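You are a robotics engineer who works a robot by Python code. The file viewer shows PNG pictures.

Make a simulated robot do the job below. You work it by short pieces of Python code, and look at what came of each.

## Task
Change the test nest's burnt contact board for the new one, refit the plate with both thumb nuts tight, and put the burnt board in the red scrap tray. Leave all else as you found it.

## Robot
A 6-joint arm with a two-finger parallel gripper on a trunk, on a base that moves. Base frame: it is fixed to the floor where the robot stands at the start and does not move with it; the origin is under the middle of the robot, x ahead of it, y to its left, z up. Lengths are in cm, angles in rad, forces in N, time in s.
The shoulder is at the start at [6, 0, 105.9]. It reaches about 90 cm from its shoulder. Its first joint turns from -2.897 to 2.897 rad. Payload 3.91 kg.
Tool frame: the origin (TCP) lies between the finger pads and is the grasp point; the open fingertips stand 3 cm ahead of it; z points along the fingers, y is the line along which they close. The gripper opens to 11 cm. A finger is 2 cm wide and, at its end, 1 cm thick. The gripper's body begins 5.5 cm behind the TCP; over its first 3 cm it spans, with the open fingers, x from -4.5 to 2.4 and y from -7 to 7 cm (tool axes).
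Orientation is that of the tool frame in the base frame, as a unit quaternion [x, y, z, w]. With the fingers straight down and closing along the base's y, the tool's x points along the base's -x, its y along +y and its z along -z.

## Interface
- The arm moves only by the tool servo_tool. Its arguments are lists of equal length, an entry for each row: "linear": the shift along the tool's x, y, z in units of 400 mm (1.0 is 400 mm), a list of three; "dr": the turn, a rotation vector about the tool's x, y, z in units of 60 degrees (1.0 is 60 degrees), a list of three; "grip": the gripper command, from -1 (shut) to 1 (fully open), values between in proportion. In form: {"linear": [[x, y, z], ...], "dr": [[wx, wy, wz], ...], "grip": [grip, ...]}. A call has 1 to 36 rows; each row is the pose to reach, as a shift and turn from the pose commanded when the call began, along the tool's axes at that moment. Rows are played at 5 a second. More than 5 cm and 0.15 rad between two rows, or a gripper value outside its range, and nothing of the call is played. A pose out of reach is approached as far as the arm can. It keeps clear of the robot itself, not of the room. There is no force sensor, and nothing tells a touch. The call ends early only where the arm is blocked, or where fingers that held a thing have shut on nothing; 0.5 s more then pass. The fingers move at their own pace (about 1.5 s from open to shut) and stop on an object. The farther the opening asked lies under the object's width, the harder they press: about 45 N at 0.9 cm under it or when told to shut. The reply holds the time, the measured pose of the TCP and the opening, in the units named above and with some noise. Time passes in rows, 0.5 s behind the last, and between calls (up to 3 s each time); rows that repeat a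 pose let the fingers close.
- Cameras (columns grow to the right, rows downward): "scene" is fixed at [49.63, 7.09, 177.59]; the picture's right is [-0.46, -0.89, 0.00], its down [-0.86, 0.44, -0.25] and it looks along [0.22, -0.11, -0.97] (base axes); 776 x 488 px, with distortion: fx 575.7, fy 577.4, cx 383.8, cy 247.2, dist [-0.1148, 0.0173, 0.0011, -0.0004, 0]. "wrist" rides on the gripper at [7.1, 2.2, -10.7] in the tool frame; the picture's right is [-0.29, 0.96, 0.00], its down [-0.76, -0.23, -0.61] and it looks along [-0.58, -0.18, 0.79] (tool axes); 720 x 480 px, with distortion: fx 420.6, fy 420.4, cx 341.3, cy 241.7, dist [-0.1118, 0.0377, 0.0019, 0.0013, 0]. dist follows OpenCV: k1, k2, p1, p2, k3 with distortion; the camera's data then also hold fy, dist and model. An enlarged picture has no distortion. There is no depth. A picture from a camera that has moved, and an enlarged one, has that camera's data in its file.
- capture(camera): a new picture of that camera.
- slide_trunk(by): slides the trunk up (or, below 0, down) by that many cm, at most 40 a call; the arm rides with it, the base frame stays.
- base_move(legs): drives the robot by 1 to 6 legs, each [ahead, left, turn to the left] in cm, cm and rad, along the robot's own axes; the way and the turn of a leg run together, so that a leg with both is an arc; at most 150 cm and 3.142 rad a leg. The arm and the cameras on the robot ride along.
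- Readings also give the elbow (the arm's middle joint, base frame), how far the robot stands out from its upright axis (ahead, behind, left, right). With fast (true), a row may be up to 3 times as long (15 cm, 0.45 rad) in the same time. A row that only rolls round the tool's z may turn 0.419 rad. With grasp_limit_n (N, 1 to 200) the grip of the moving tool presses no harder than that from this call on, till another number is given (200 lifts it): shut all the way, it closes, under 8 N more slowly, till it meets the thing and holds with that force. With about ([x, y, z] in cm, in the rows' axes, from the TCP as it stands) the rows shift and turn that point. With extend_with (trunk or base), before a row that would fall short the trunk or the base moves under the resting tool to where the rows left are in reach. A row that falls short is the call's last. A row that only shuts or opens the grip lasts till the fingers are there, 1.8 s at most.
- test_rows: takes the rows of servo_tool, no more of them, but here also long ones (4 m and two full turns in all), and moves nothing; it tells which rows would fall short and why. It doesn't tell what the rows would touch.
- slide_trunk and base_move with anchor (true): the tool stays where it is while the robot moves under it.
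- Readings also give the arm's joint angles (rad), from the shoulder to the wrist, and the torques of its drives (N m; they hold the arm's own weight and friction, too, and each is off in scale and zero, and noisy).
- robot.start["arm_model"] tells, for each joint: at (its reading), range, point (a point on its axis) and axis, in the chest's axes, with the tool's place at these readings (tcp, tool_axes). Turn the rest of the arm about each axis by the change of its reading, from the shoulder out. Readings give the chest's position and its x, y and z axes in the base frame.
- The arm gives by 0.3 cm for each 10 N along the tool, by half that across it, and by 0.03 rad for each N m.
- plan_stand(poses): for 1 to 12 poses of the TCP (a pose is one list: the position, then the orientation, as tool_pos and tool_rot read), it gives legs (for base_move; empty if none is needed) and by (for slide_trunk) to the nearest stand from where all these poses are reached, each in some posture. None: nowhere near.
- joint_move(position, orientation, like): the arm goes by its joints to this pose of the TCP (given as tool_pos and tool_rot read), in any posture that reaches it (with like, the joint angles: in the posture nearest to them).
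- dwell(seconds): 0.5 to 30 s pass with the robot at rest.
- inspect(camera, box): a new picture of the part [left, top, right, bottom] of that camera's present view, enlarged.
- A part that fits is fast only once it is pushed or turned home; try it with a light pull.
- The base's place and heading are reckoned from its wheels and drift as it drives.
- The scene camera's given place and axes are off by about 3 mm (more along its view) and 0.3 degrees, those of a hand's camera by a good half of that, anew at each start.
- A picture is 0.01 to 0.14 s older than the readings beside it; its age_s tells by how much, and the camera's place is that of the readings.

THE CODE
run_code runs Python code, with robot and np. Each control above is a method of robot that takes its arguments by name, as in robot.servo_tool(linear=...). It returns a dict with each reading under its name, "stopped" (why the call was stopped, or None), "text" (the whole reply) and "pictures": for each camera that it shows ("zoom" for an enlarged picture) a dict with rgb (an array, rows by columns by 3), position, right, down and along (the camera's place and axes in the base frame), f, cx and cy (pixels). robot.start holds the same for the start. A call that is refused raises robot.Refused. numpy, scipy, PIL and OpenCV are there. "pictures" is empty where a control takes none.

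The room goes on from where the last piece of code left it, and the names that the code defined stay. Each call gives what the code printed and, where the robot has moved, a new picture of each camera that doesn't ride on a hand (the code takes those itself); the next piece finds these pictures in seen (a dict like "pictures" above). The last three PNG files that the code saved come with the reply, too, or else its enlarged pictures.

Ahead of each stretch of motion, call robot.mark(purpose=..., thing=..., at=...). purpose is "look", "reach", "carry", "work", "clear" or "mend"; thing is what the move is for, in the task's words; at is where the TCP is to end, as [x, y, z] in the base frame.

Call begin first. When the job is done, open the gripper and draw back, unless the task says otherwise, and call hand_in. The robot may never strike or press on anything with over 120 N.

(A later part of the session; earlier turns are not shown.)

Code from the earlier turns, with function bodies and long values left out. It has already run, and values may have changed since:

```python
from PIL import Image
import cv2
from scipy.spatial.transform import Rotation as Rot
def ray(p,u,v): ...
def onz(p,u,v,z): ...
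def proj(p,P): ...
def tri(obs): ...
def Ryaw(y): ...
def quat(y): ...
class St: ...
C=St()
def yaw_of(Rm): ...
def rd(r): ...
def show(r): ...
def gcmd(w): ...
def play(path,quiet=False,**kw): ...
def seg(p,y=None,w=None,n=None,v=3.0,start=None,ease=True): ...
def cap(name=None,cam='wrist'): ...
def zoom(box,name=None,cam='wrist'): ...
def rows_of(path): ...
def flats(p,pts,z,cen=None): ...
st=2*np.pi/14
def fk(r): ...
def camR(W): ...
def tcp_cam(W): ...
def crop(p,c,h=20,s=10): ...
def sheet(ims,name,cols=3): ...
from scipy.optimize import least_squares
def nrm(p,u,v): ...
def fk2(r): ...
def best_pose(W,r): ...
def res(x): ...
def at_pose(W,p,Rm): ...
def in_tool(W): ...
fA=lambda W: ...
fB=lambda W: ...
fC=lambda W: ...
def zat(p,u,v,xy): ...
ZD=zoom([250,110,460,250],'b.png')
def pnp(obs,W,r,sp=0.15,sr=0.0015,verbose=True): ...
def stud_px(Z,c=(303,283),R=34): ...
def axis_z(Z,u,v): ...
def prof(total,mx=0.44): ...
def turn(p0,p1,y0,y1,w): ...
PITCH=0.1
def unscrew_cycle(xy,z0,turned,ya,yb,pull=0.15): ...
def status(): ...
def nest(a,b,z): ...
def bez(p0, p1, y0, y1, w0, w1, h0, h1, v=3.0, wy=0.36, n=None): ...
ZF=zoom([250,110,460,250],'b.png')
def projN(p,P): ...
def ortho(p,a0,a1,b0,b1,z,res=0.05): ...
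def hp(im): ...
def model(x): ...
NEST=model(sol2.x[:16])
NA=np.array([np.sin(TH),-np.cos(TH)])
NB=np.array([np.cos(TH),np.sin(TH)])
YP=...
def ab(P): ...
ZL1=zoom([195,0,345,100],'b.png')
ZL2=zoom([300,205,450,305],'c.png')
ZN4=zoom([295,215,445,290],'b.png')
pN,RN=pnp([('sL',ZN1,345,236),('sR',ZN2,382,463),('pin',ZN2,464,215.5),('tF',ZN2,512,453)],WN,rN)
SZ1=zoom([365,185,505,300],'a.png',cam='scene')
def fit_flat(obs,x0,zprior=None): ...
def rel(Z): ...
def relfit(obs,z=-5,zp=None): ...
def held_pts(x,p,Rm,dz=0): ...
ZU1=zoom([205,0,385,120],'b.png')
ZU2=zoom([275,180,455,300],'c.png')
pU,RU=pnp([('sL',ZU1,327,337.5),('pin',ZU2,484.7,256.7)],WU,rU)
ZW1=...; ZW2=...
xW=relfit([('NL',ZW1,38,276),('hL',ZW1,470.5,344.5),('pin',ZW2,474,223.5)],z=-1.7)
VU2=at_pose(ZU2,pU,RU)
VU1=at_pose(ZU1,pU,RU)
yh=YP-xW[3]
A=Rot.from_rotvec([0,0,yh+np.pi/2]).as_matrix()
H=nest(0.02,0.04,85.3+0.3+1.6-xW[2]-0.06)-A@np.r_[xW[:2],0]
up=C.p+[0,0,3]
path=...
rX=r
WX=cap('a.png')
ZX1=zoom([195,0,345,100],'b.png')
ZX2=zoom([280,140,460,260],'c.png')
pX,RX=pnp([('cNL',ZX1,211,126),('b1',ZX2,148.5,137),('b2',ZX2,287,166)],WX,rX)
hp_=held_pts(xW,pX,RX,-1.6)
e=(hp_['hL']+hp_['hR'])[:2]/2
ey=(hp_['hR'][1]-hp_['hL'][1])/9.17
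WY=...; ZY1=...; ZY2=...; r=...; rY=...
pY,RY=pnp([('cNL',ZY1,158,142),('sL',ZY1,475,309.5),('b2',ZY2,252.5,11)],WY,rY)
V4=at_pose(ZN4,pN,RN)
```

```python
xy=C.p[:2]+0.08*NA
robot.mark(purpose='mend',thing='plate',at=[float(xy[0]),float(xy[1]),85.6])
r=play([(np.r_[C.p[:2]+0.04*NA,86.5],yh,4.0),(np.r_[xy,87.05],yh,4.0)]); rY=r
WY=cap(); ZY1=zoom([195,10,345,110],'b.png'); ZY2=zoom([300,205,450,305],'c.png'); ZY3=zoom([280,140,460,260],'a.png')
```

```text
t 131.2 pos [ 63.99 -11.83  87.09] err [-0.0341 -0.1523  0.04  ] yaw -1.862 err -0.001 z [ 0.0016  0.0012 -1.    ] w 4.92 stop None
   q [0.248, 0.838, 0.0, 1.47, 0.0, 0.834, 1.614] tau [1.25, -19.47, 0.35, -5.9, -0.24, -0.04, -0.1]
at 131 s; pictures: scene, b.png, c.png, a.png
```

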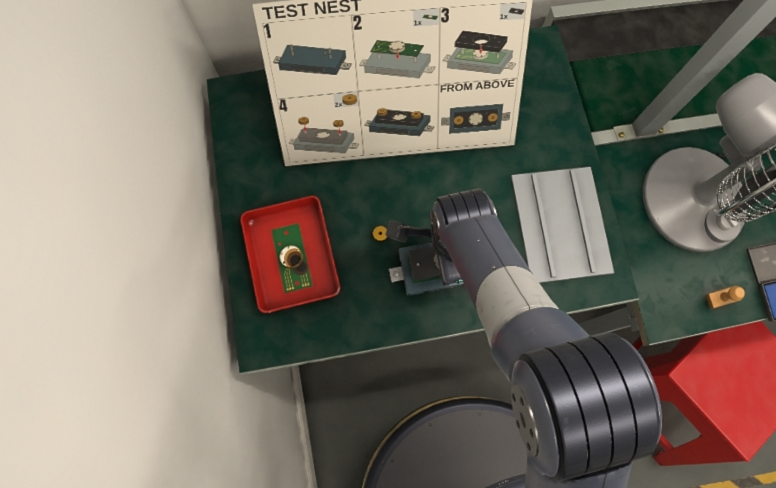

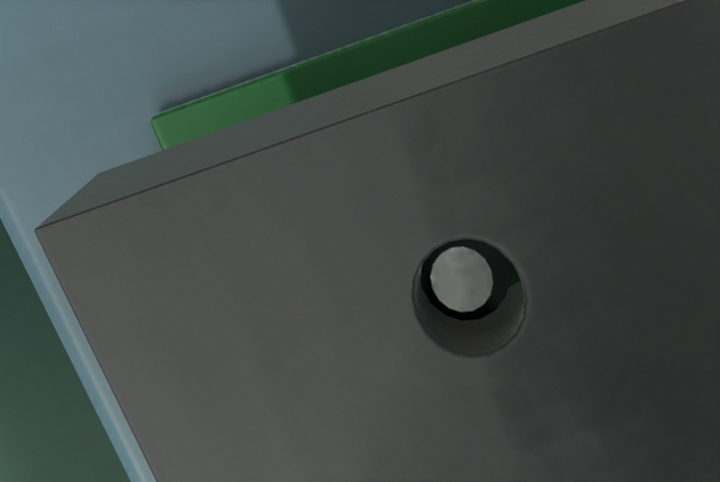

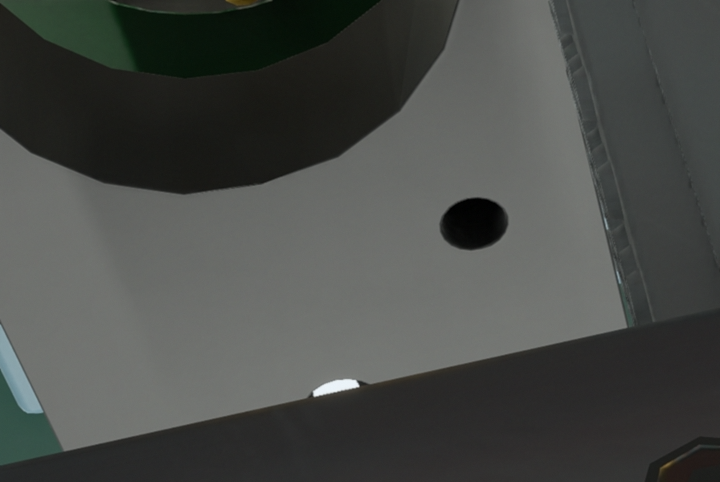

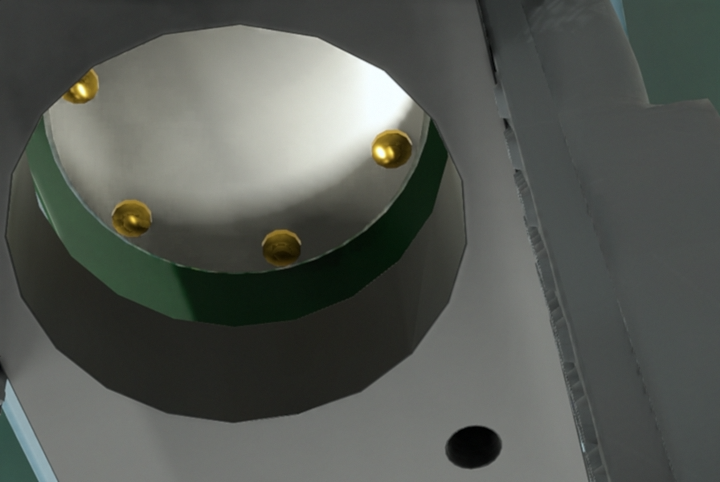

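```python
pY,RY=pnp([('cNL',ZY1,150,119),('sL',ZY1,461.5,279),('b2',ZY3,281.5,248),('b1',ZY3,131.5,218),('b3',ZY3,392,149)],WY,rY)
print(held_pts(xW,pY,RY,-1.6))
xy=C.p[:2]-0.10*NA-0.06*NB
r=play([(np.r_[xy,z],yh,4.0) for z in (87.0,86.9,86.75,86.55)]); rY=r
WY=cap(); ZY1=zoom([195,10,345,110],'b.png'); ZY2=zoom([300,205,450,305],'c.png'); ZY3=zoom([280,140,460,260],'a.png')
```

```text
pnp [ 63.9398 -11.6906  87.1321] vs cmd [-0.0842 -0.0129  0.0821] yaw -1.8621 z [-0.0025  0.     -1.    ] res [-0.4  0.3  0.   0.   1.5 -0.3 -1.3  1.5  2.1 -1.5 -0.2  0.3 -0.6  0.1
 -0.7 -0.1]
{'hL': array([-4.4935,  0.0184, 83.8754]), 'hR': array([ 4.6765,  0.0083, 83.8816]), 'pin': array([ 2.9832,  1.4972, 83.877 ])}
t 132.2 pos [ 63.76 -11.6   86.64] err [-0.235  -0.0352  0.09  ] yaw -1.862 err -0.001 z [ 0.0012 -0.0016 -1.    ] w 4.92 stop None
   q [0.246, 0.846, 0.0, 1.473, -0.002, 0.822, 1.618] tau [0.93, -19.81, 0.34, -5.4, 0.02, 0.01, -0.19]
at 132 s; pictures: scene, b.png, c.png, a.png
```

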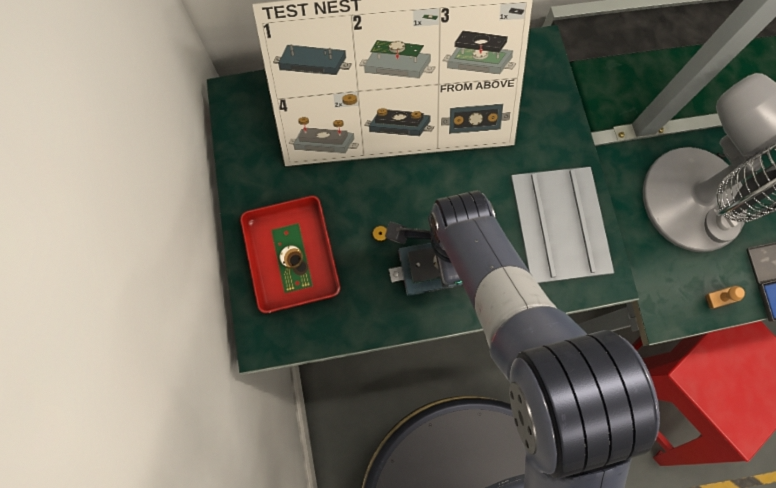

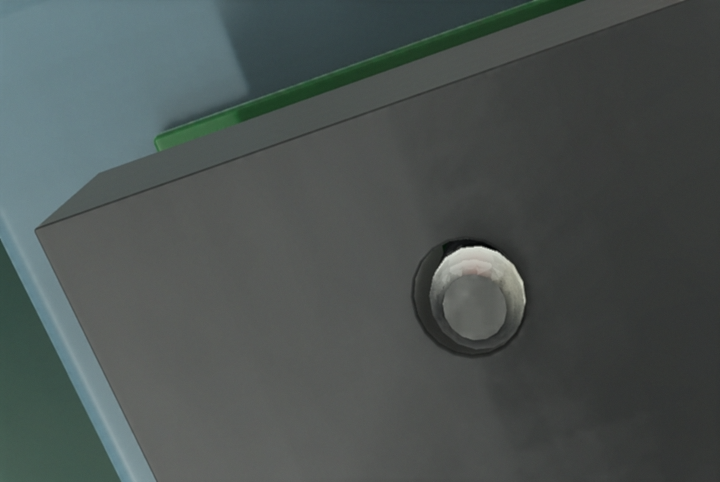

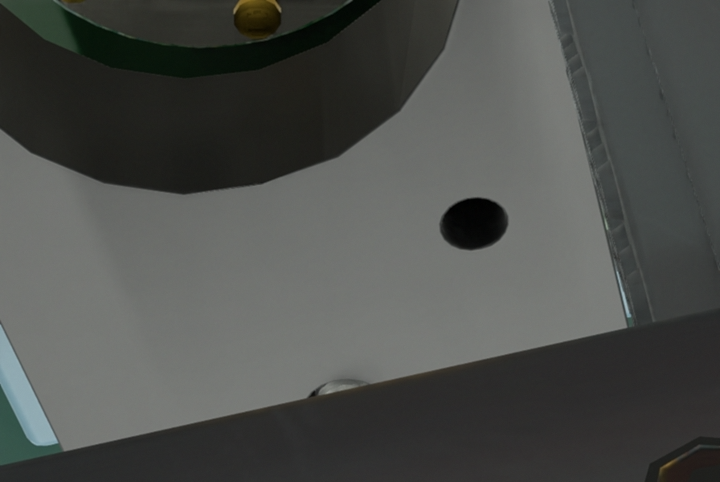

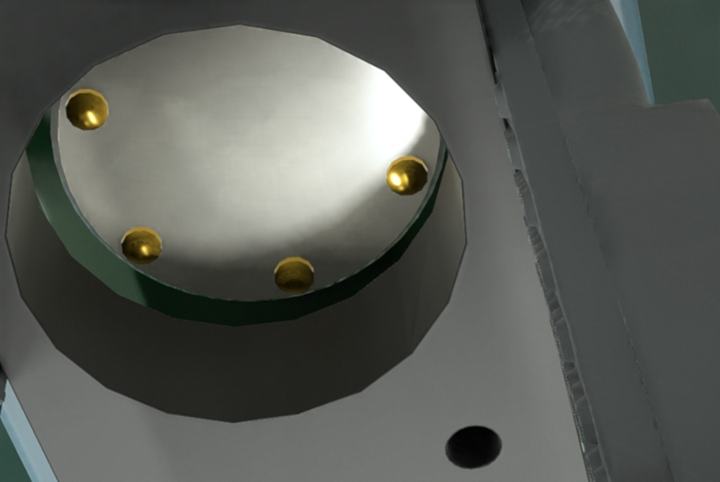

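```python
xy=C.p[:2]+0.04*NB
robot.mark(purpose='carry',thing='plate',at=[float(xy[0]),float(xy[1]),85.5])
r=play([(np.r_[xy,z],yh,4.0) for z in (86.35,86.1)])
if r['joint torques'][1]<-18.3:
    r=play([(np.r_[xy,z],yh,4.0) for z in (85.8,85.55,85.42)])
rY=r
WY=cap('a.png'); ZY1=zoom([195,10,345,110],'b.png'); ZY2=zoom([300,205,450,305],'c.png')
```

```text
t 133.1 pos [ 64.01 -11.63  86.21] err [-0.0234 -0.0539  0.11  ] yaw -1.862 err -0.001 z [-0.0016 -0.0012 -1.    ] w 4.92 stop None
   q [0.246, 0.857, 0.0, 1.47, -0.002, 0.815, 1.618] tau [0.17, -20.49, 0.21, -5.36, -0.02, -0.08, -0.09]
t 134.0 pos [ 63.99 -11.61  85.5 ] err [-0.0434 -0.0339  0.08  ] yaw -1.862 err -0.001 z [-0.0016 -0.0012 -1.    ] w 4.92 stop None
   q [0.246, 0.871, 0.0, 1.47, -0.002, 0.801, 1.618] tau [1.15, -19.86, 0.16, -5.54, 0.02, -0.04, -0.13]
at 134 s; pictures: scene, a.png, b.png, c.png
```

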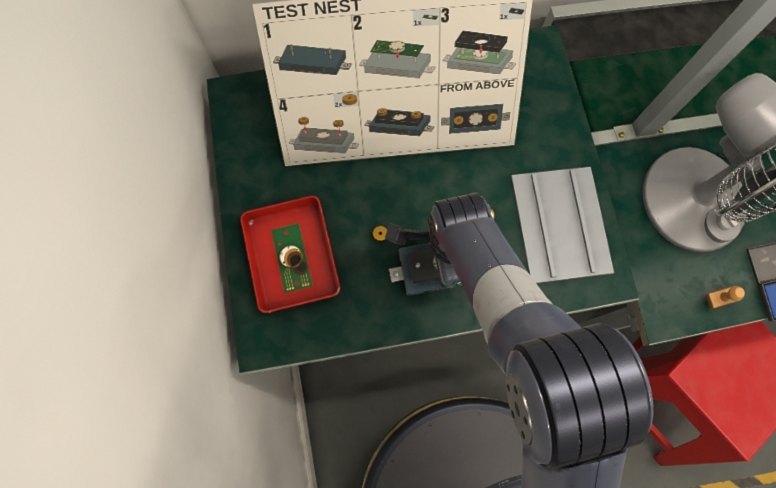

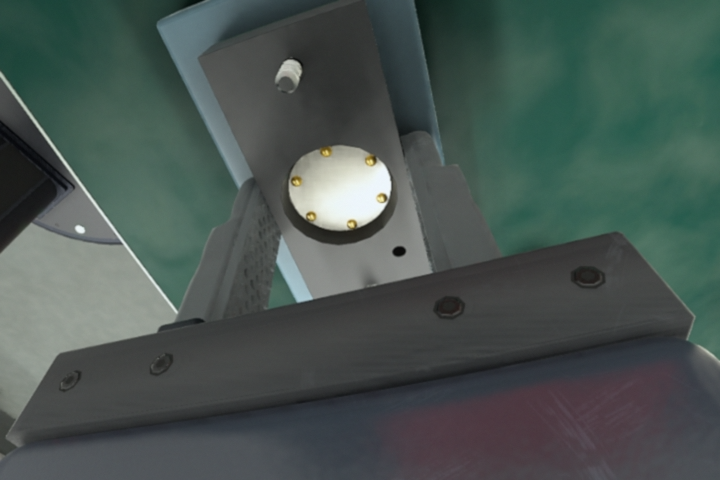

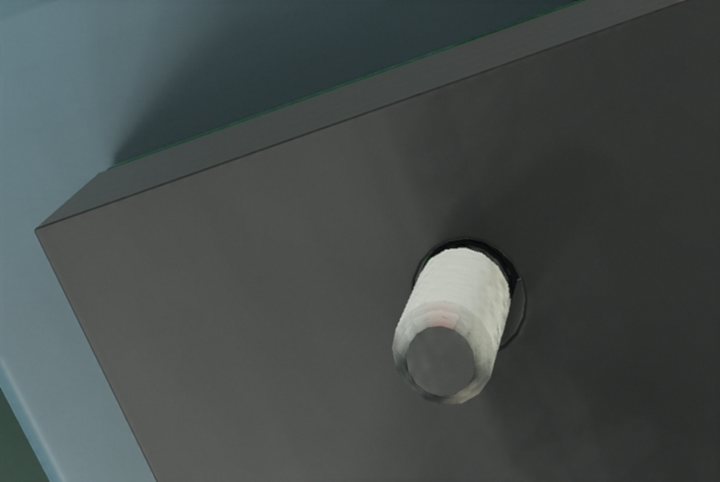

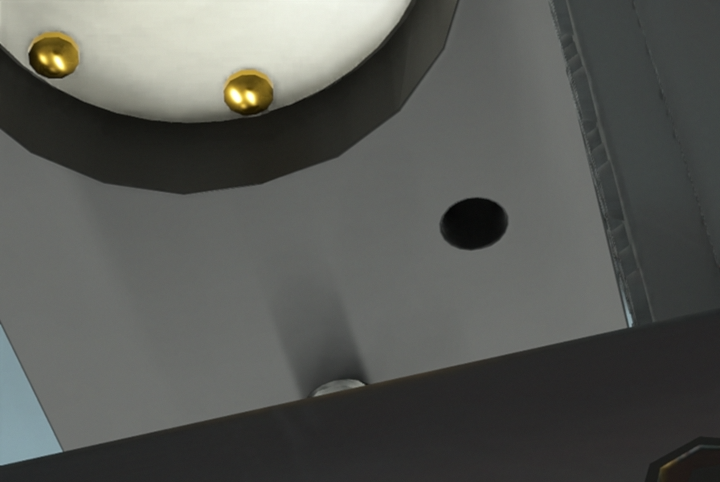

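```python
print(onz(SZ1,156,205,81.22),onz(SZ1,608,126,81.22))
B=C.p+[0,0,-0.17]
r=play([(B,yh,4.0)])
robot.mark(purpose='clear',thing='plate',at=[float(a) for a in B+[0,0,3.5]])
r=play([(B+[0,0,0.1],yh,4.0),(B+[0,0,0.1],yh,6.3),(B+[0,0,1.3],yh,6.3),(B+[0,0,3.5],yh,6.3)]); rZ=r
WZ=cap('c.png'); ZZ1=zoom([210,0,330,80]); ZZ2=zoom([305,185,435,272])
NL_=np.array([73.82,-4.70,83.2]); ynl=0.110
robot.mark(purpose='reach',thing='left thumb nut',at=[float(a) for a in NL_])
path=bez(C.p,NL_+[0,0,2.0],yh,ynl,6.3,3.8,3,5,wy=0.3)
print([np.round(ab(a[0]),1).tolist() for a in path])
r=play(path,fast=True)
W_=cap('a.png'); Z_=zoom([250,90,460,230],'b.png')
```

```text
[73.8153 -4.6484 81.22  ] [ 68.2997 -22.88    81.22  ]
t 134.4 pos [ 63.99 -11.61  85.5 ] err [-0.0434 -0.0339  0.25  ] yaw -1.860 err 0.001 z [-0.0004 -0.0028 -1.    ] w 4.92 stop None
   q [0.246, 0.871, 0.0, 1.47, -0.002, 0.801, 1.618] tau [-0.11, -16.99, 0.18, -4.62, 0.09, -0.04, -0.1]
t 135.8 pos [ 63.97 -11.69  88.91] err [-0.0634 -0.1139  0.16  ] yaw -1.860 err 0.001 z [-0.0004 -0.0028 -1.    ] w 6.32 stop None
   q [0.244, 0.803, 0.0, 1.466, -0.002, 0.873, 1.618] tau [1.0, -18.43, 0.35, -5.89, 0.02, 0.11, -0.16]
[[-0.8, 0.5, 89.8], [-2.1, 1.6, 90.2], [-3.7, 2.9, 90.2], [-5.4, 4.2, 89.8], [-7.0, 5.5, 89.0], [-8.4, 6.6, 87.9], [-9.3, 7.3, 86.5], [-9.5, 7.5, 85.2]]
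t 138.0 pos [73.78 -4.74 85.35] err [-0.04 -0.04  0.15] yaw 0.110 err 0.000 z [-0.0021  0.0019 -1.    ] w 3.91 stop None
   q [0.084, 1.047, 0.0, 1.1, 0.0, 0.997, -0.194] tau [0.85, -23.47, 0.27, -6.26, -0.1, 0.09, -0.2]
at 138 s; pictures: scene, c.png, a.png, b.png
```

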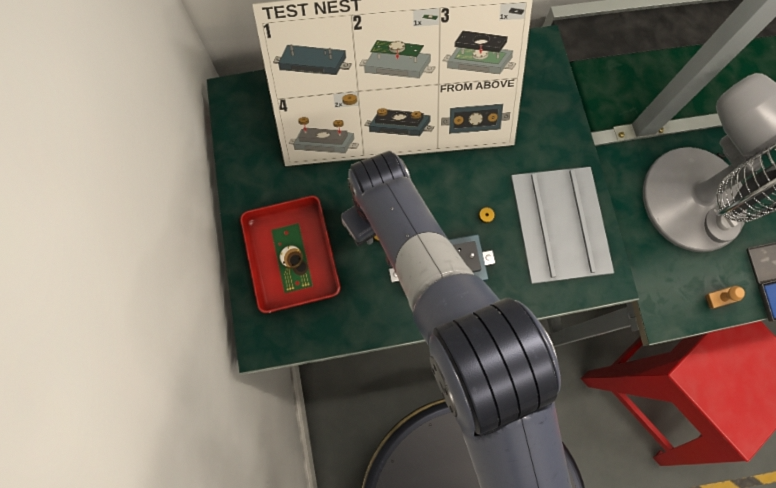

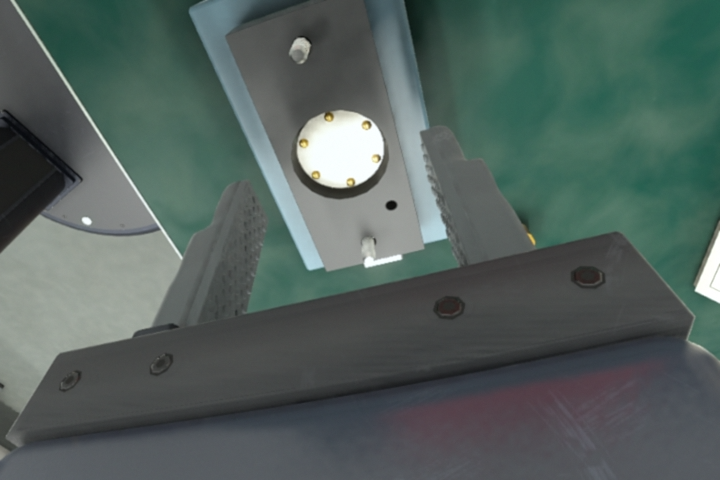

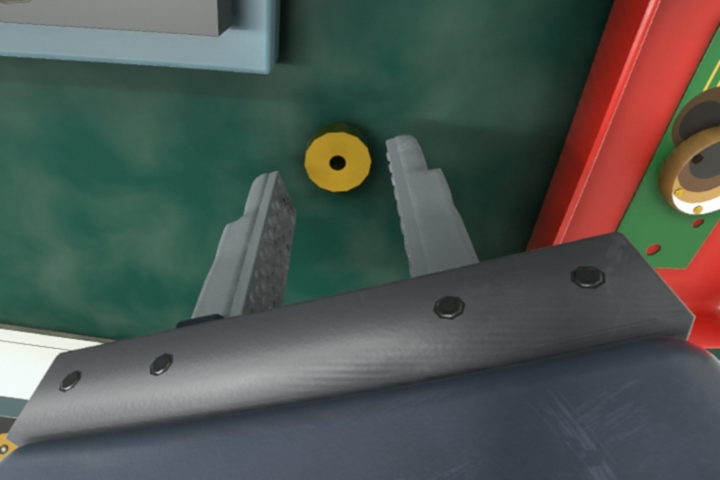

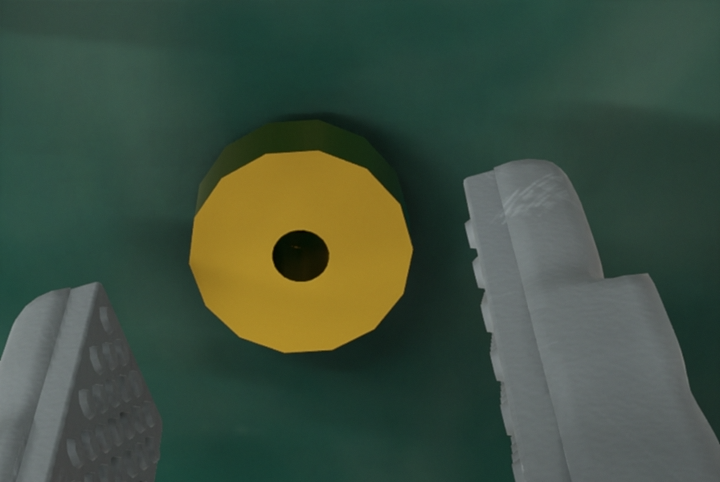

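```python
o=onz(in_tool(Z_),301,255.5,4.08); print(o)
G=NL_+C.R@np.r_[o[:2],0]*0.8
r=play([(G+[0,0,h],ynl,3.8) for h in (1.0,0.3,0,0)]+[(G,ynl,1.4)])
Zn=zoom([250,110,460,250],'c.png')
HL=np.r_[65.29,-7.30,88.9]
robot.mark(purpose='carry',thing='left thumb nut',at=[65.29,-7.30,87.6])
if 2.2<r['grip_width']<2.6:
    up=C.p+[0,0,2]
    path=[(C.p+[0,0,0.6],ynl,1.4),(up,ynl,1.4)]+bez(up,HL+[0,0,0.7],ynl,2.76,1.4,1.4,6.5,1.5)+[(HL+[0,0,0.2],2.76,1.4),(HL,2.76,1.4)]
    print([np.round(ab(a[0]),1).tolist() for a in path])
    r=play(path,fast=True); r1=r
    W1_=cap('a.png'); Z1a=zoom([210,100,420,240],'b.png'); Z1b=zoom([400,20,610,160],'c.png')
```

```text
[0.0924 0.0028 4.08  ]
t 139.6 pos [73.62 -4.88 83.32] err [-0.1263 -0.1741  0.12  ] yaw 0.112 err 0.002 z [-0.006  -0.0003 -1.    ] w 2.47 stop None
   q [0.087, 1.079, 0.0, 1.107, 0.0, 0.962, -0.197] tau [1.02, -22.58, 0.23, -6.46, -0.05, -0.08, -0.14]
[[-9.5, 7.4, 83.8], [-9.5, 7.4, 85.2], [-9.4, 7.3, 86.2], [-9.2, 7.0, 87.5], [-8.8, 6.4, 88.6], [-8.1, 5.4, 89.7], [-7.3, 4.1, 90.3], [-6.4, 2.8, 90.6], [-5.6, 1.6, 90.5], [-5.0, 0.6, 90.2], [-4.6, 0.0, 89.6], [-4.6, 0.0, 89.1], [-4.6, 0.0, 88.9]]
t 142.6 pos [65.24 -7.37 89.01] err [-0.05 -0.07  0.11] yaw 2.761 err 0.001 z [-0.0023 -0.0016 -1.    ] w 2.47 stop None
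   q [0.154, 0.81, 0.0, 1.449, -0.002, 0.883, -2.913] tau [0.39, -19.47, 0.19, -5.56, -0.01, -0.11, -0.11]
at 143 s; pictures: scene, a.png, b.png, c.png
```

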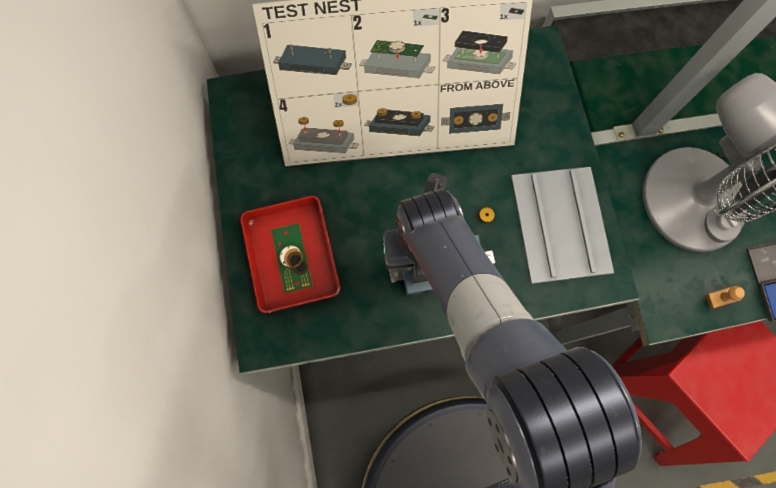

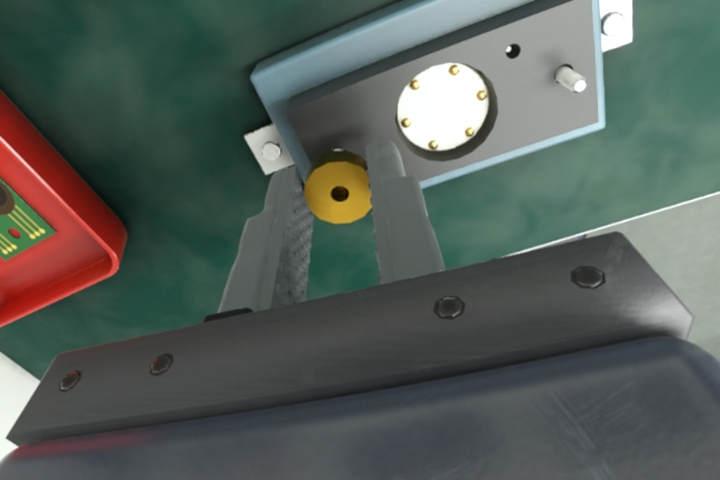

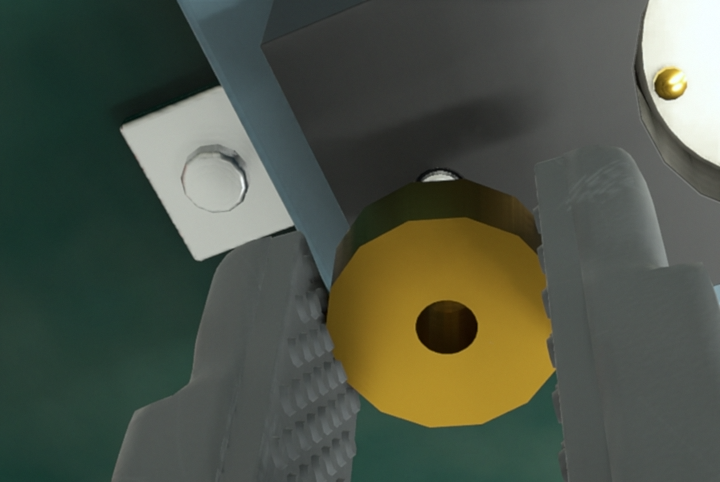

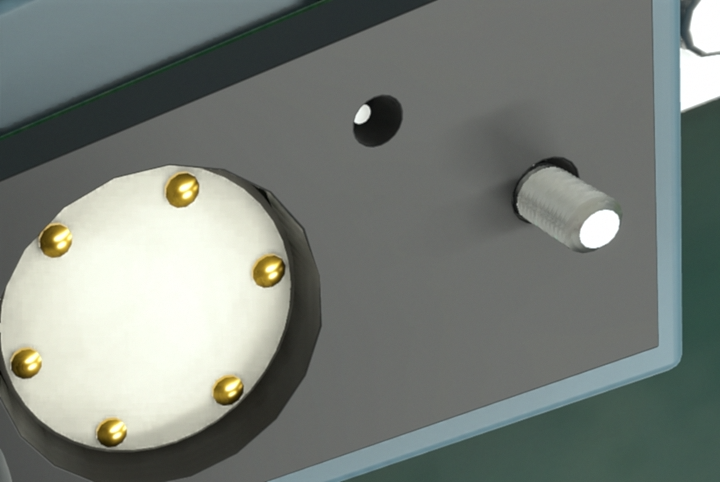

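```python
p1,R1=pnp([('sR',Z1b,599.5,229),('tLF',Z1a,119,127),('tLN',Z1a,196,263),('b2',Z1b,268.5,271),('b1',Z1b,228.5,390),('b3',Z1b,182.5,189)],W1_,r1)
print('stud in tool',R1.T@(NEST['sL']-p1))
vs=[(411,220),(467,217),(520,237),(528,402),(485,424),(434,428),(383,413),(346,381),(327,335),(333,285),(362,245)]
for z in (1.9,2.0,2.1,2.2): print(z,onz(in_tool(Z1a),446.5,327,z),flats(in_tool(Z1a),vs,z)[:2])
print('ref',flats(in_tool(ZD),[(262,175),(318,171),(370,188),(382,358),(340,380),(289,385),(239,371),(216,201)],2.04)[:2])
print('ref',flats(in_tool(ZF),[(269,166),(325,165),(376,185),(378,356),(334,376),(282,378),(234,361),(220,190)],2.18)[:2])
print('base of stud',onz(in_tool(Z1a),439,175,(R1.T@(nest(-4.58,0,83.935)-p1))[2]))
```

```text
pnp [65.2513 -7.3496 88.939 ] vs cmd [-0.0387 -0.0496  0.039 ] yaw 2.7614 z [-0.0023 -0.0011 -1.    ] res [-0.  -0.1 -0.3 -0.1  0.2  0.1  0.2 -2.  -0.1  0.9  0.  -2.2  0.8  0.5
 -0.7  1.4 -0.3  1.3]
stud in tool [-0.0213 -0.0488  3.6366]
1.9 [-0.0386  0.0522  1.9   ] (array([-0.0513,  0.0626]), np.float64(1.2795793371436153))
2.0 [-0.0956  0.0345  2.    ] (array([-0.1084,  0.045 ]), np.float64(1.2896588303576588))
2.1 [-0.1526  0.0167  2.1   ] (array([-0.1654,  0.0273]), np.float64(1.2997383235717028))
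2.2 [-0.2095 -0.001   2.2   ] (array([-0.2225,  0.0097]), np.float64(1.3098178167857468))
ref (array([ 0.0034, -0.0089]), np.float64(1.2909200338485407))
ref (array([-0.001 , -0.0038]), np.float64(1.30361343534279))
base of stud [0.2472 0.0368 5.0039]
at 143 s; pictures: none, as the robot has not moved
```

```python
ECC=np.array([-0.13,0.025,0])
xy=(C.p+C.R@(np.array([-0.01,-0.04,0])-ECC))[:2]
r=play([(np.r_[xy,z],2.76,1.4) for z in (88.8,88.55,88.25)])
if r['joint torques'][1]<-17.5:
    r=play([(np.r_[xy,z],2.76,1.4) for z in (87.9,87.65,87.5)])
Z_=zoom([250,110,460,250],'b.png')
```

```text
t 143.6 pos [65.36 -7.29 88.26] err [-0.0656 -0.0056  0.01  ] yaw 2.761 err 0.001 z [-0.0023 -0.0016 -1.    ] w 2.47 stop None
   q [0.152, 0.826, 0.0, 1.447, -0.002, 0.871, -2.911] tau [1.1, -19.49, 0.26, -5.46, 0.11, -0.07, -0.19]
t 144.4 pos [65.36 -7.49 87.75] err [-0.0656 -0.2056  0.25  ] yaw 2.761 err 0.001 z [-0.0004 -0.002  -1.    ] w 2.47 stop None
   q [0.154, 0.836, 0.0, 1.449, -0.002, 0.855, -2.913] tau [1.43, -16.53, 0.47, -4.37, 0.03, 0.28, -0.19]
at 144 s; pictures: scene, b.png
```

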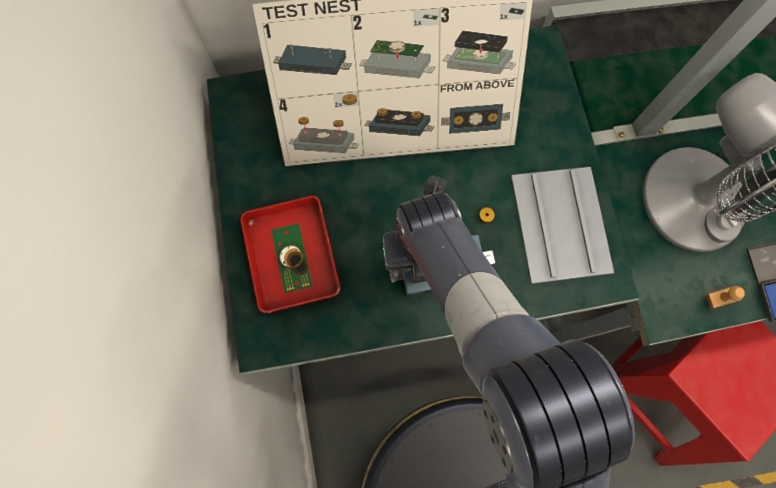

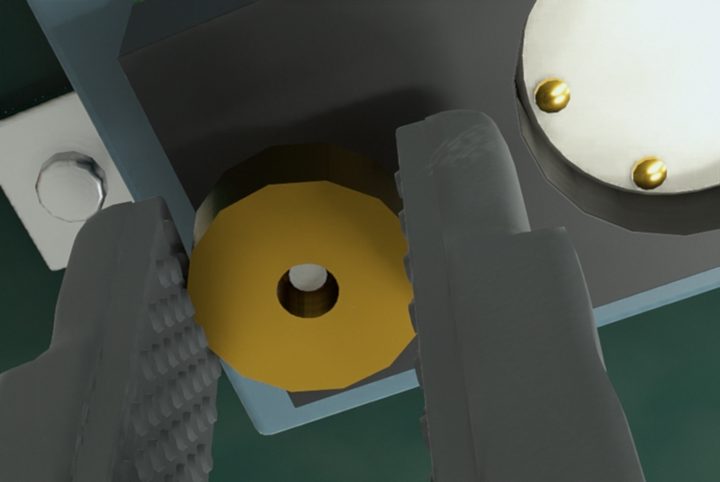

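```python
XL=(C.p+C.R@ECC)[:2]; print(XL)
robot.mark(purpose='work',thing='left thumb nut',at=[float(XL[0]),float(XL[1]),87.2])
path=[(p-Ryaw(y)@ECC,y,w) for p,y,w in turn(np.r_[XL,87.5],np.r_[XL,87.45],2.76,2.76-13*st,1.4)]
r=play(path,fast=True); TL=13*st
ims=[]; status(); sheet(ims,'a.png',1)
```

```text
[65.2956 -7.2592]
t 147.8 pos [65.36 -7.27 87.61] err [-0.0636 -0.0445  0.16  ] yaw -3.068 err 0.007 z [ 0.0001 -0.002  -1.    ] w 2.47 stop None
   q [0.152, 0.838, 0.0, 1.449, -0.002, 0.853, 2.918] tau [-0.37, -17.21, 0.36, -4.54, 0.56, -0.06, -0.13]
   stud (array([307.5381, 278.4072]), np.int32(970), np.int32(295)) fk dz 0.155 tau sum -21.75
at 148 s; pictures: scene, a.png
```

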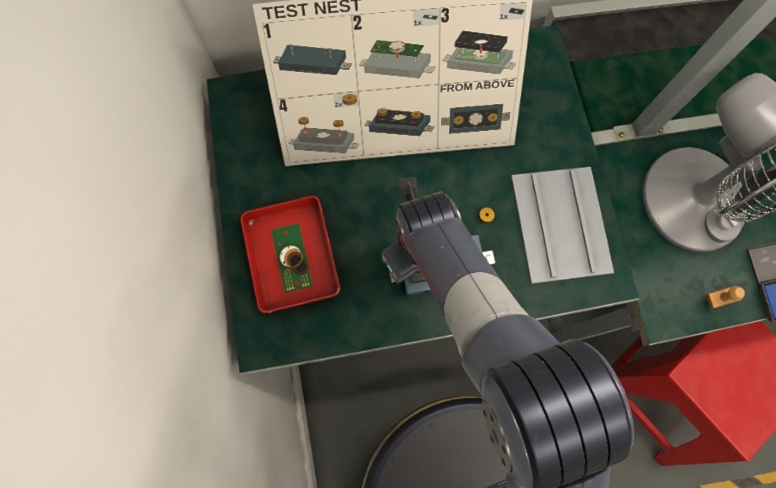

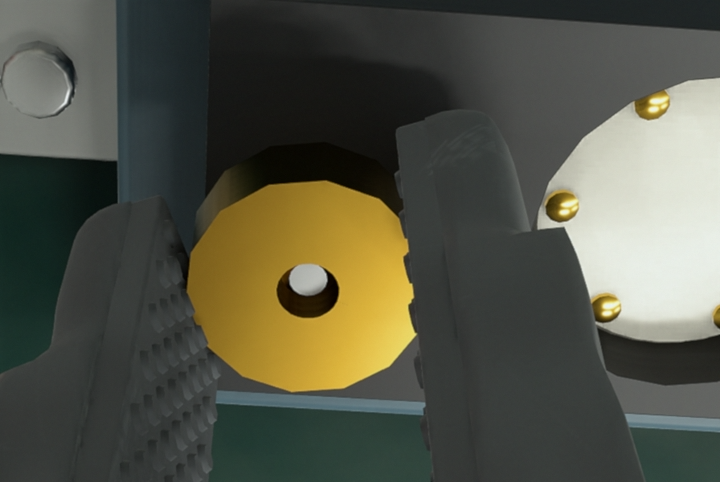

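```python
def hole_px(Z,c=(304,284)):
    im=Z['rgb'].astype(np.float32); yel=cv2.GaussianBlur(im[:,:,0],(0,0),0.7); c=np.array(c,float)
    for it in range(2):
        pts=[]
        for a in np.linspace(0,2*np.pi,72,endpoint=False):
            rr=np.arange(48,14,-0.25); x=(c[0]+rr*np.cos(a)).astype(np.float32); y=(c[1]+rr*np.sin(a)).astype(np.float32)
            v=cv2.remap(yel,x[None],y[None],cv2.INTER_LINEAR)[0]; k=np.where(v<0.65*v[:8].mean())[0]
            if len(k): pts.append((x[k[0]],y[k[0]]))
        P=np.array(pts)
        s=least_squares(lambda q:(np.hypot((P[:,0]-q[0])/31.3,(P[:,1]-q[1])/27.2)-1)*29,c,loss='cauchy',f_scale=0.7); c=s.x
    return c
def gap(Z):
    h=hole_px(Z); o=stud_px(Z,h); return h,o[0]-h,o[2]-h[1]
print('tight ref',gap(ZD),'now',gap({'rgb':np.array(ims[-1])}))
def screw_cycle(xy,left,ya,yb,z0=87.2):
    A=np.r_[xy,z0+PITCH*left]; B=np.r_[xy,z0+PITCH*(left-(ya-yb)/6.283)]
    path=[(C.p,C.y,3.7)]+turn(C.p,A,C.y,ya,3.7)+[(A,ya,3.7),(A,ya,1.4)]+turn(A,B,ya,yb,1.4)
    play(path,fast=True); return left-(ya-yb)/6.283
XL=np.array([65.30,-7.28]); left=3.2; ims=[]
for i in range(3):
    left=screw_cycle(XL,left,2.76,2.76-13*st); TL+=13*st
    ts,dz,Z=status(); print('left',left,gap(Z))
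    if C.r['stopped'] or abs(C.r['joint torques'][6]+0.16)>0.15: break
sheet(ims,'a.png',2)
```

```text
tight ref (array([303.007 , 283.0841]), array([0.0496, 2.588 ]), np.float64(19.915871376772316)) now (array([307.668 , 290.5909]), array([ -0.1561, -11.4243]), np.float64(4.409063852683744))
t 155.6 pos [65.16 -7.43 87.71] err [-0.14   -0.15    0.2829] yaw -3.076 err -0.001 z [-0.0039 -0.0041 -1.    ] w 2.4 stop None
   q [0.152, 0.838, 0.0, 1.456, -0.005, 0.85, 2.929] tau [0.07, -20.19, 0.28, -6.7, 0.14, -0.34, -0.13]
   stud (array([301.7488, 269.962 ]), np.int32(816), np.int32(284)) fk dz 0.006 tau sum -26.89
left 2.2714011846782176 (array([301.5405, 274.6307]), array([-0.08 , -7.762]), np.float64(9.369319798593267))
t 163.2 pos [65.13 -7.36 87.32] err [-0.17   -0.08   -0.0143] yaw -3.076 err -0.001 z [-0.0019 -0.0021 -1.    ] w 2.4 stop None
   q [0.154, 0.84, 0.0, 1.456, -0.002, 0.846, 2.925] tau [1.54, -19.95, 0.23, -6.68, -0.29, -0.34, -0.14]
   stud (array([302.0125, 275.0441]), np.int32(1044), np.int32(293)) fk dz -0.002 tau sum -26.63
left 1.3428023693564353 (array([302.0961, 278.3445]), array([-0.0837, -3.3004]), np.float64(14.655533947414312))
t 170.9 pos [65.27 -7.26 87.35] err [-0.03    0.02    0.1086] yaw -3.074 err 0.001 z [ 0.004   0.0001 -1.    ] w 2.43 stop None
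   q [0.152, 0.841, 0.0, 1.457, 0.0, 0.84, 2.923] tau [1.64, -20.31, 0.13, -5.13, -0.09, 0.21, -0.14]
   stud (array([304.324 , 286.6577]), np.int32(1040), np.int32(304)) fk dz 0.007 tau sum -25.44
left 0.4142035540346529 (array([304.4145, 285.6169]), array([-0.1218,  1.03  ]), np.float64(18.383133254759116))
at 171 s; pictures: scene, a.png
```

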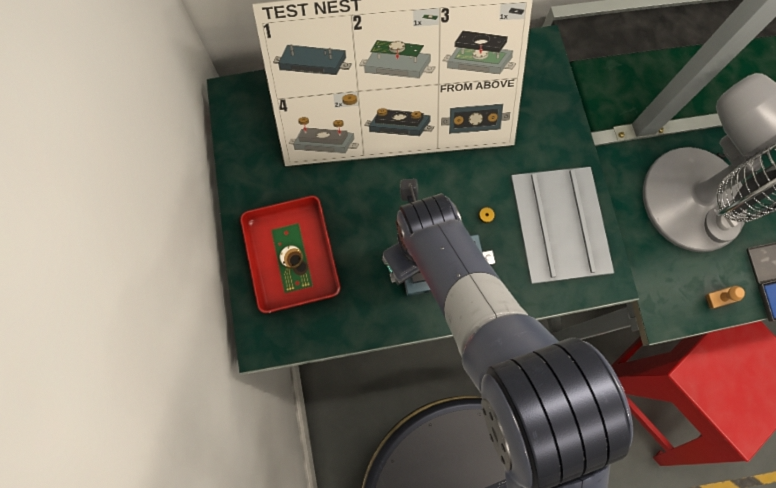

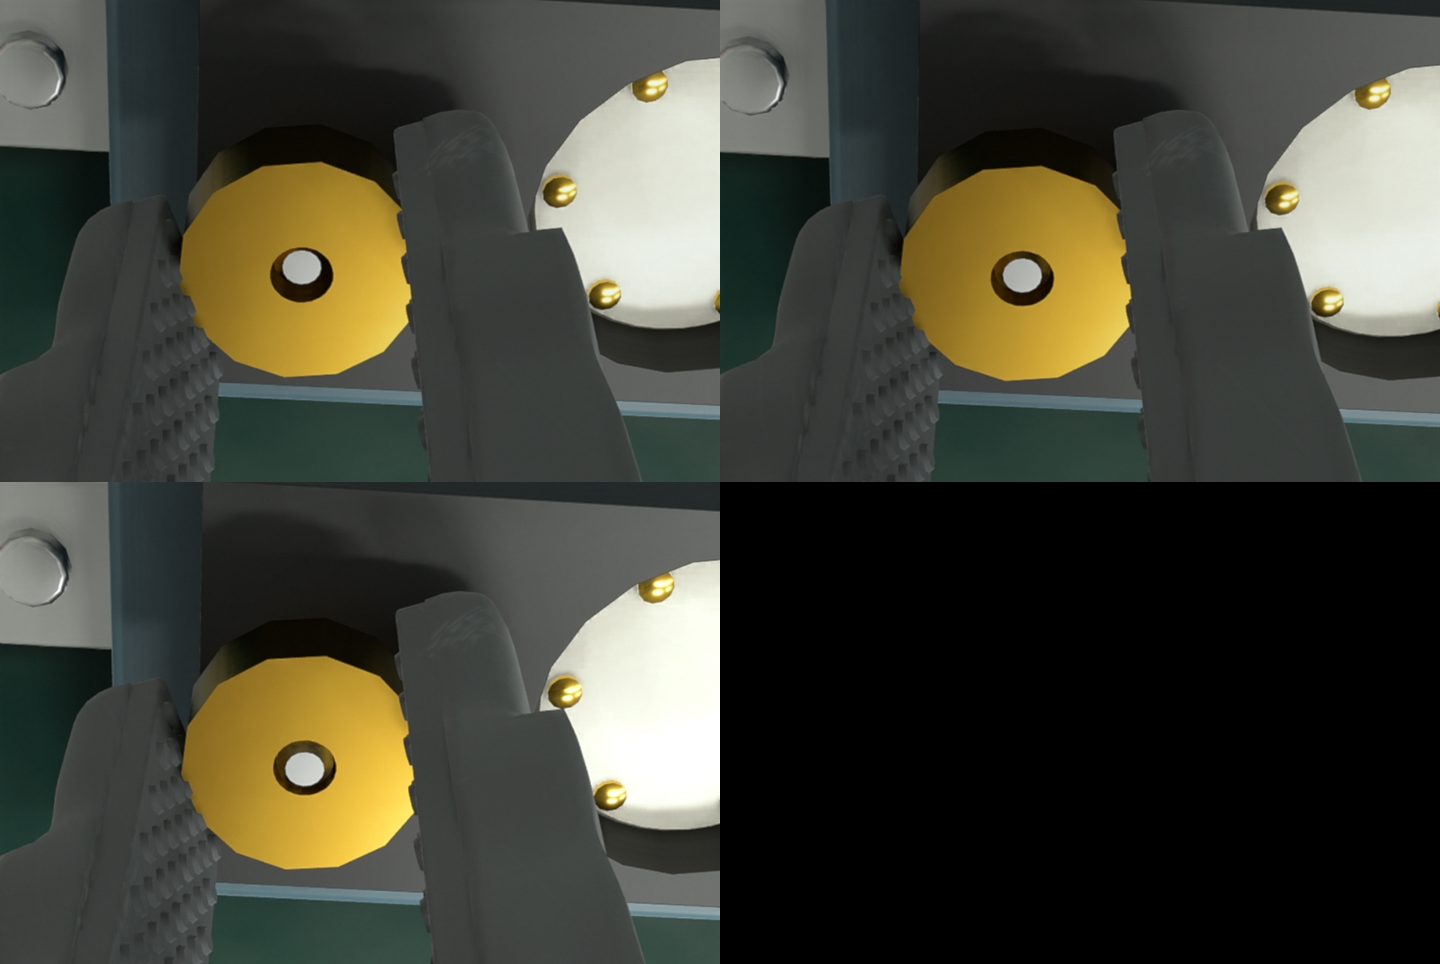

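```python
def nut_angle(Z):
    h=hole_px(Z); V=in_tool(Z); c=onz(V,*h,2.05)
    im=cv2.GaussianBlur(Z['rgb'].astype(np.float32),(0,0),0.7); yel=im[:,:,0]-im[:,:,2]
    A=np.r_[np.linspace(-0.7,0.7,60),np.pi+np.linspace(-0.7,0.7,60)]; rr=np.arange(1.1,1.45,0.003); R_=[]
    for a in A:
        P=c+np.c_[rr*np.cos(a),rr*np.sin(a),0*rr]; x,y=projN(V,P); v=cv2.remap(yel,x[None],y[None],cv2.INTER_LINEAR)[0]
        R_.append(rr[np.argmin(np.convolve(np.diff(v),np.ones(5),'same'))])
    R_=np.array(R_); X=np.c_[np.ones_like(A),np.cos(A),np.sin(A),np.cos(2*A),np.sin(2*A),np.cos(14*A),np.sin(14*A)]
    s=np.linalg.lstsq(X,R_,rcond=None)[0]; return np.arctan2(s[6],s[5])/14
def tstat():
    Z=zoom([250,110,460,250]); ims.append(Image.fromarray(Z['rgb'])); r=C.r; y=rd(r)[1]
    print('cmd %.3f yaw %.3f tau7 %.2f w %.2f nut-in-hand %.3f depth %.2f'%(C.y,y,r['joint torques'][6]+0.16,r['grip_width'],nut_angle(Z),gap(Z)[1][1]),r['stopped'])
    return r['joint torques'][6]+0.16
ims=[]; tstat()
ya=C.y+8*st
left=screw_cycle(XL,0.33,ya,ya-1.5); tq=tstat()
for i in range(6):
    if abs(tq)>0.15 or C.r['stopped']: break
    play([(C.p,C.y-0.2,1.4)],quiet=True); tq=tstat()
sheet(ims[-2:],'a.png',2)
```

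```text
cmd -3.074 yaw -3.074 tau7 0.02 w 2.43 nut-in-hand 0.010 depth 1.02 None
t 175.6 pos [65.25 -7.28 87.34] err [-0.05    0.      0.1309] yaw -0.983 err 0.001 z [ 0.0027  0.0008 -1.    ] w 2.41 stop None
   q [0.154, 0.841, 0.0, 1.456, 0.002, 0.843, 0.829] tau [0.73, -17.94, 0.07, -4.47, -0.33, 0.66, -0.1]
cmd -0.984 yaw -0.983 tau7 0.06 w 2.41 nut-in-hand 0.012 depth 2.63 None
cmd -1.184 yaw -1.184 tau7 0.04 w 2.41 nut-in-hand 0.042 depth 2.34 None
cmd -1.384 yaw -1.385 tau7 -0.13 w 2.32 nut-in-hand -0.062 depth 2.38 None
cmd -1.584 yaw -1.576 tau7 0.14 w 2.31 nut-in-hand 0.214 depth 2.59 None
cmd -1.784 yaw -1.776 tau7 0.29 w 2.28 nut-in-hand -0.163 depth 2.54 None
at 178 s; pictures: scene, a.png
```

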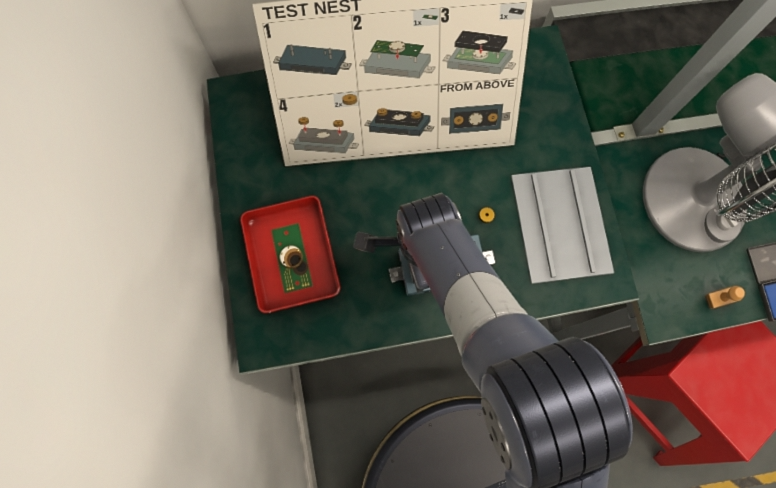

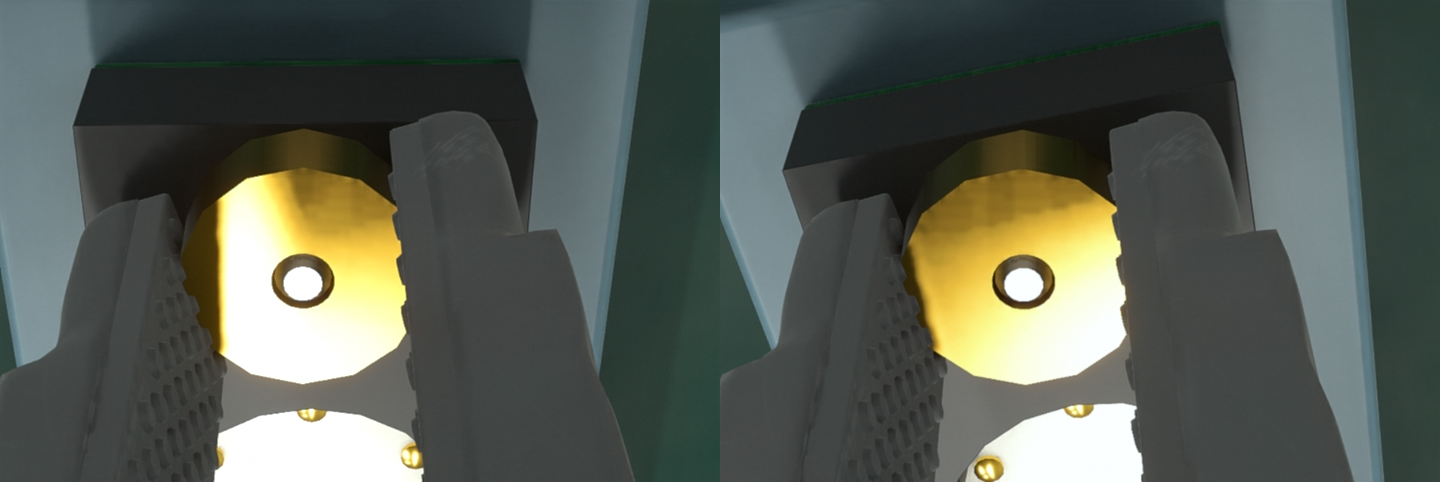

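```python
sheet(ims[1:],'b.png',3)
ims=ims[-1:]
for i in range(2):
    play([(C.p,C.y-0.15,1.3)],quiet=True); tq=tstat()
    if abs(tq)>0.8 or C.r['stopped']: break
sheet(ims,'a.png',3)
```

```text
cmd -1.934 yaw -1.921 tau7 0.43 w 2.28 nut-in-hand -0.177 depth 2.54 None
cmd -2.084 yaw -2.065 tau7 0.64 w 2.29 nut-in-hand -0.198 depth 2.45 None
at 179 s; pictures: scene
```

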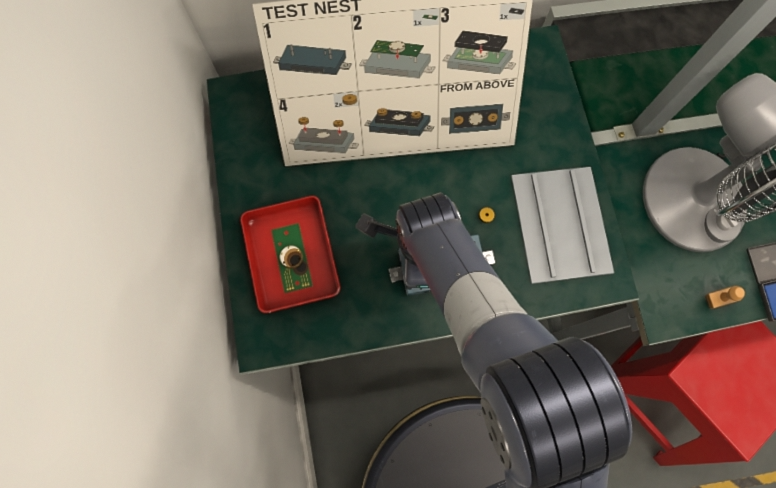

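```python
sheet([m.crop((150,100,450,420)).resize((480,512)) for m in ims],'d.png',3)
```

```text
at 179 s; pictures: d.png
```

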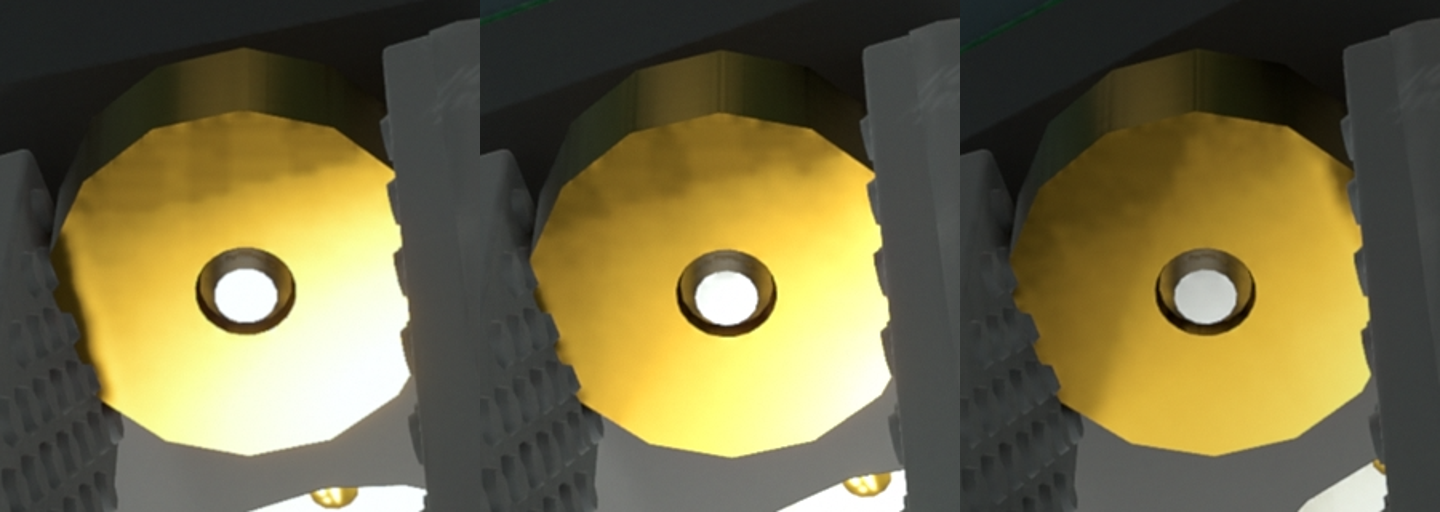

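```python
ims=ims[-1:]
play([(C.p,C.y-0.1,1.3),(C.p,C.y-0.2,1.3)],quiet=True); tq=tstat()
sheet([m.crop((150,100,450,420)).resize((480,512)) for m in ims],'e.png',3)
```

```text
cmd -2.284 yaw -2.262 tau7 0.77 w 2.33 nut-in-hand 0.213 depth 2.54 None
at 179 s; pictures: scene, e.png
```

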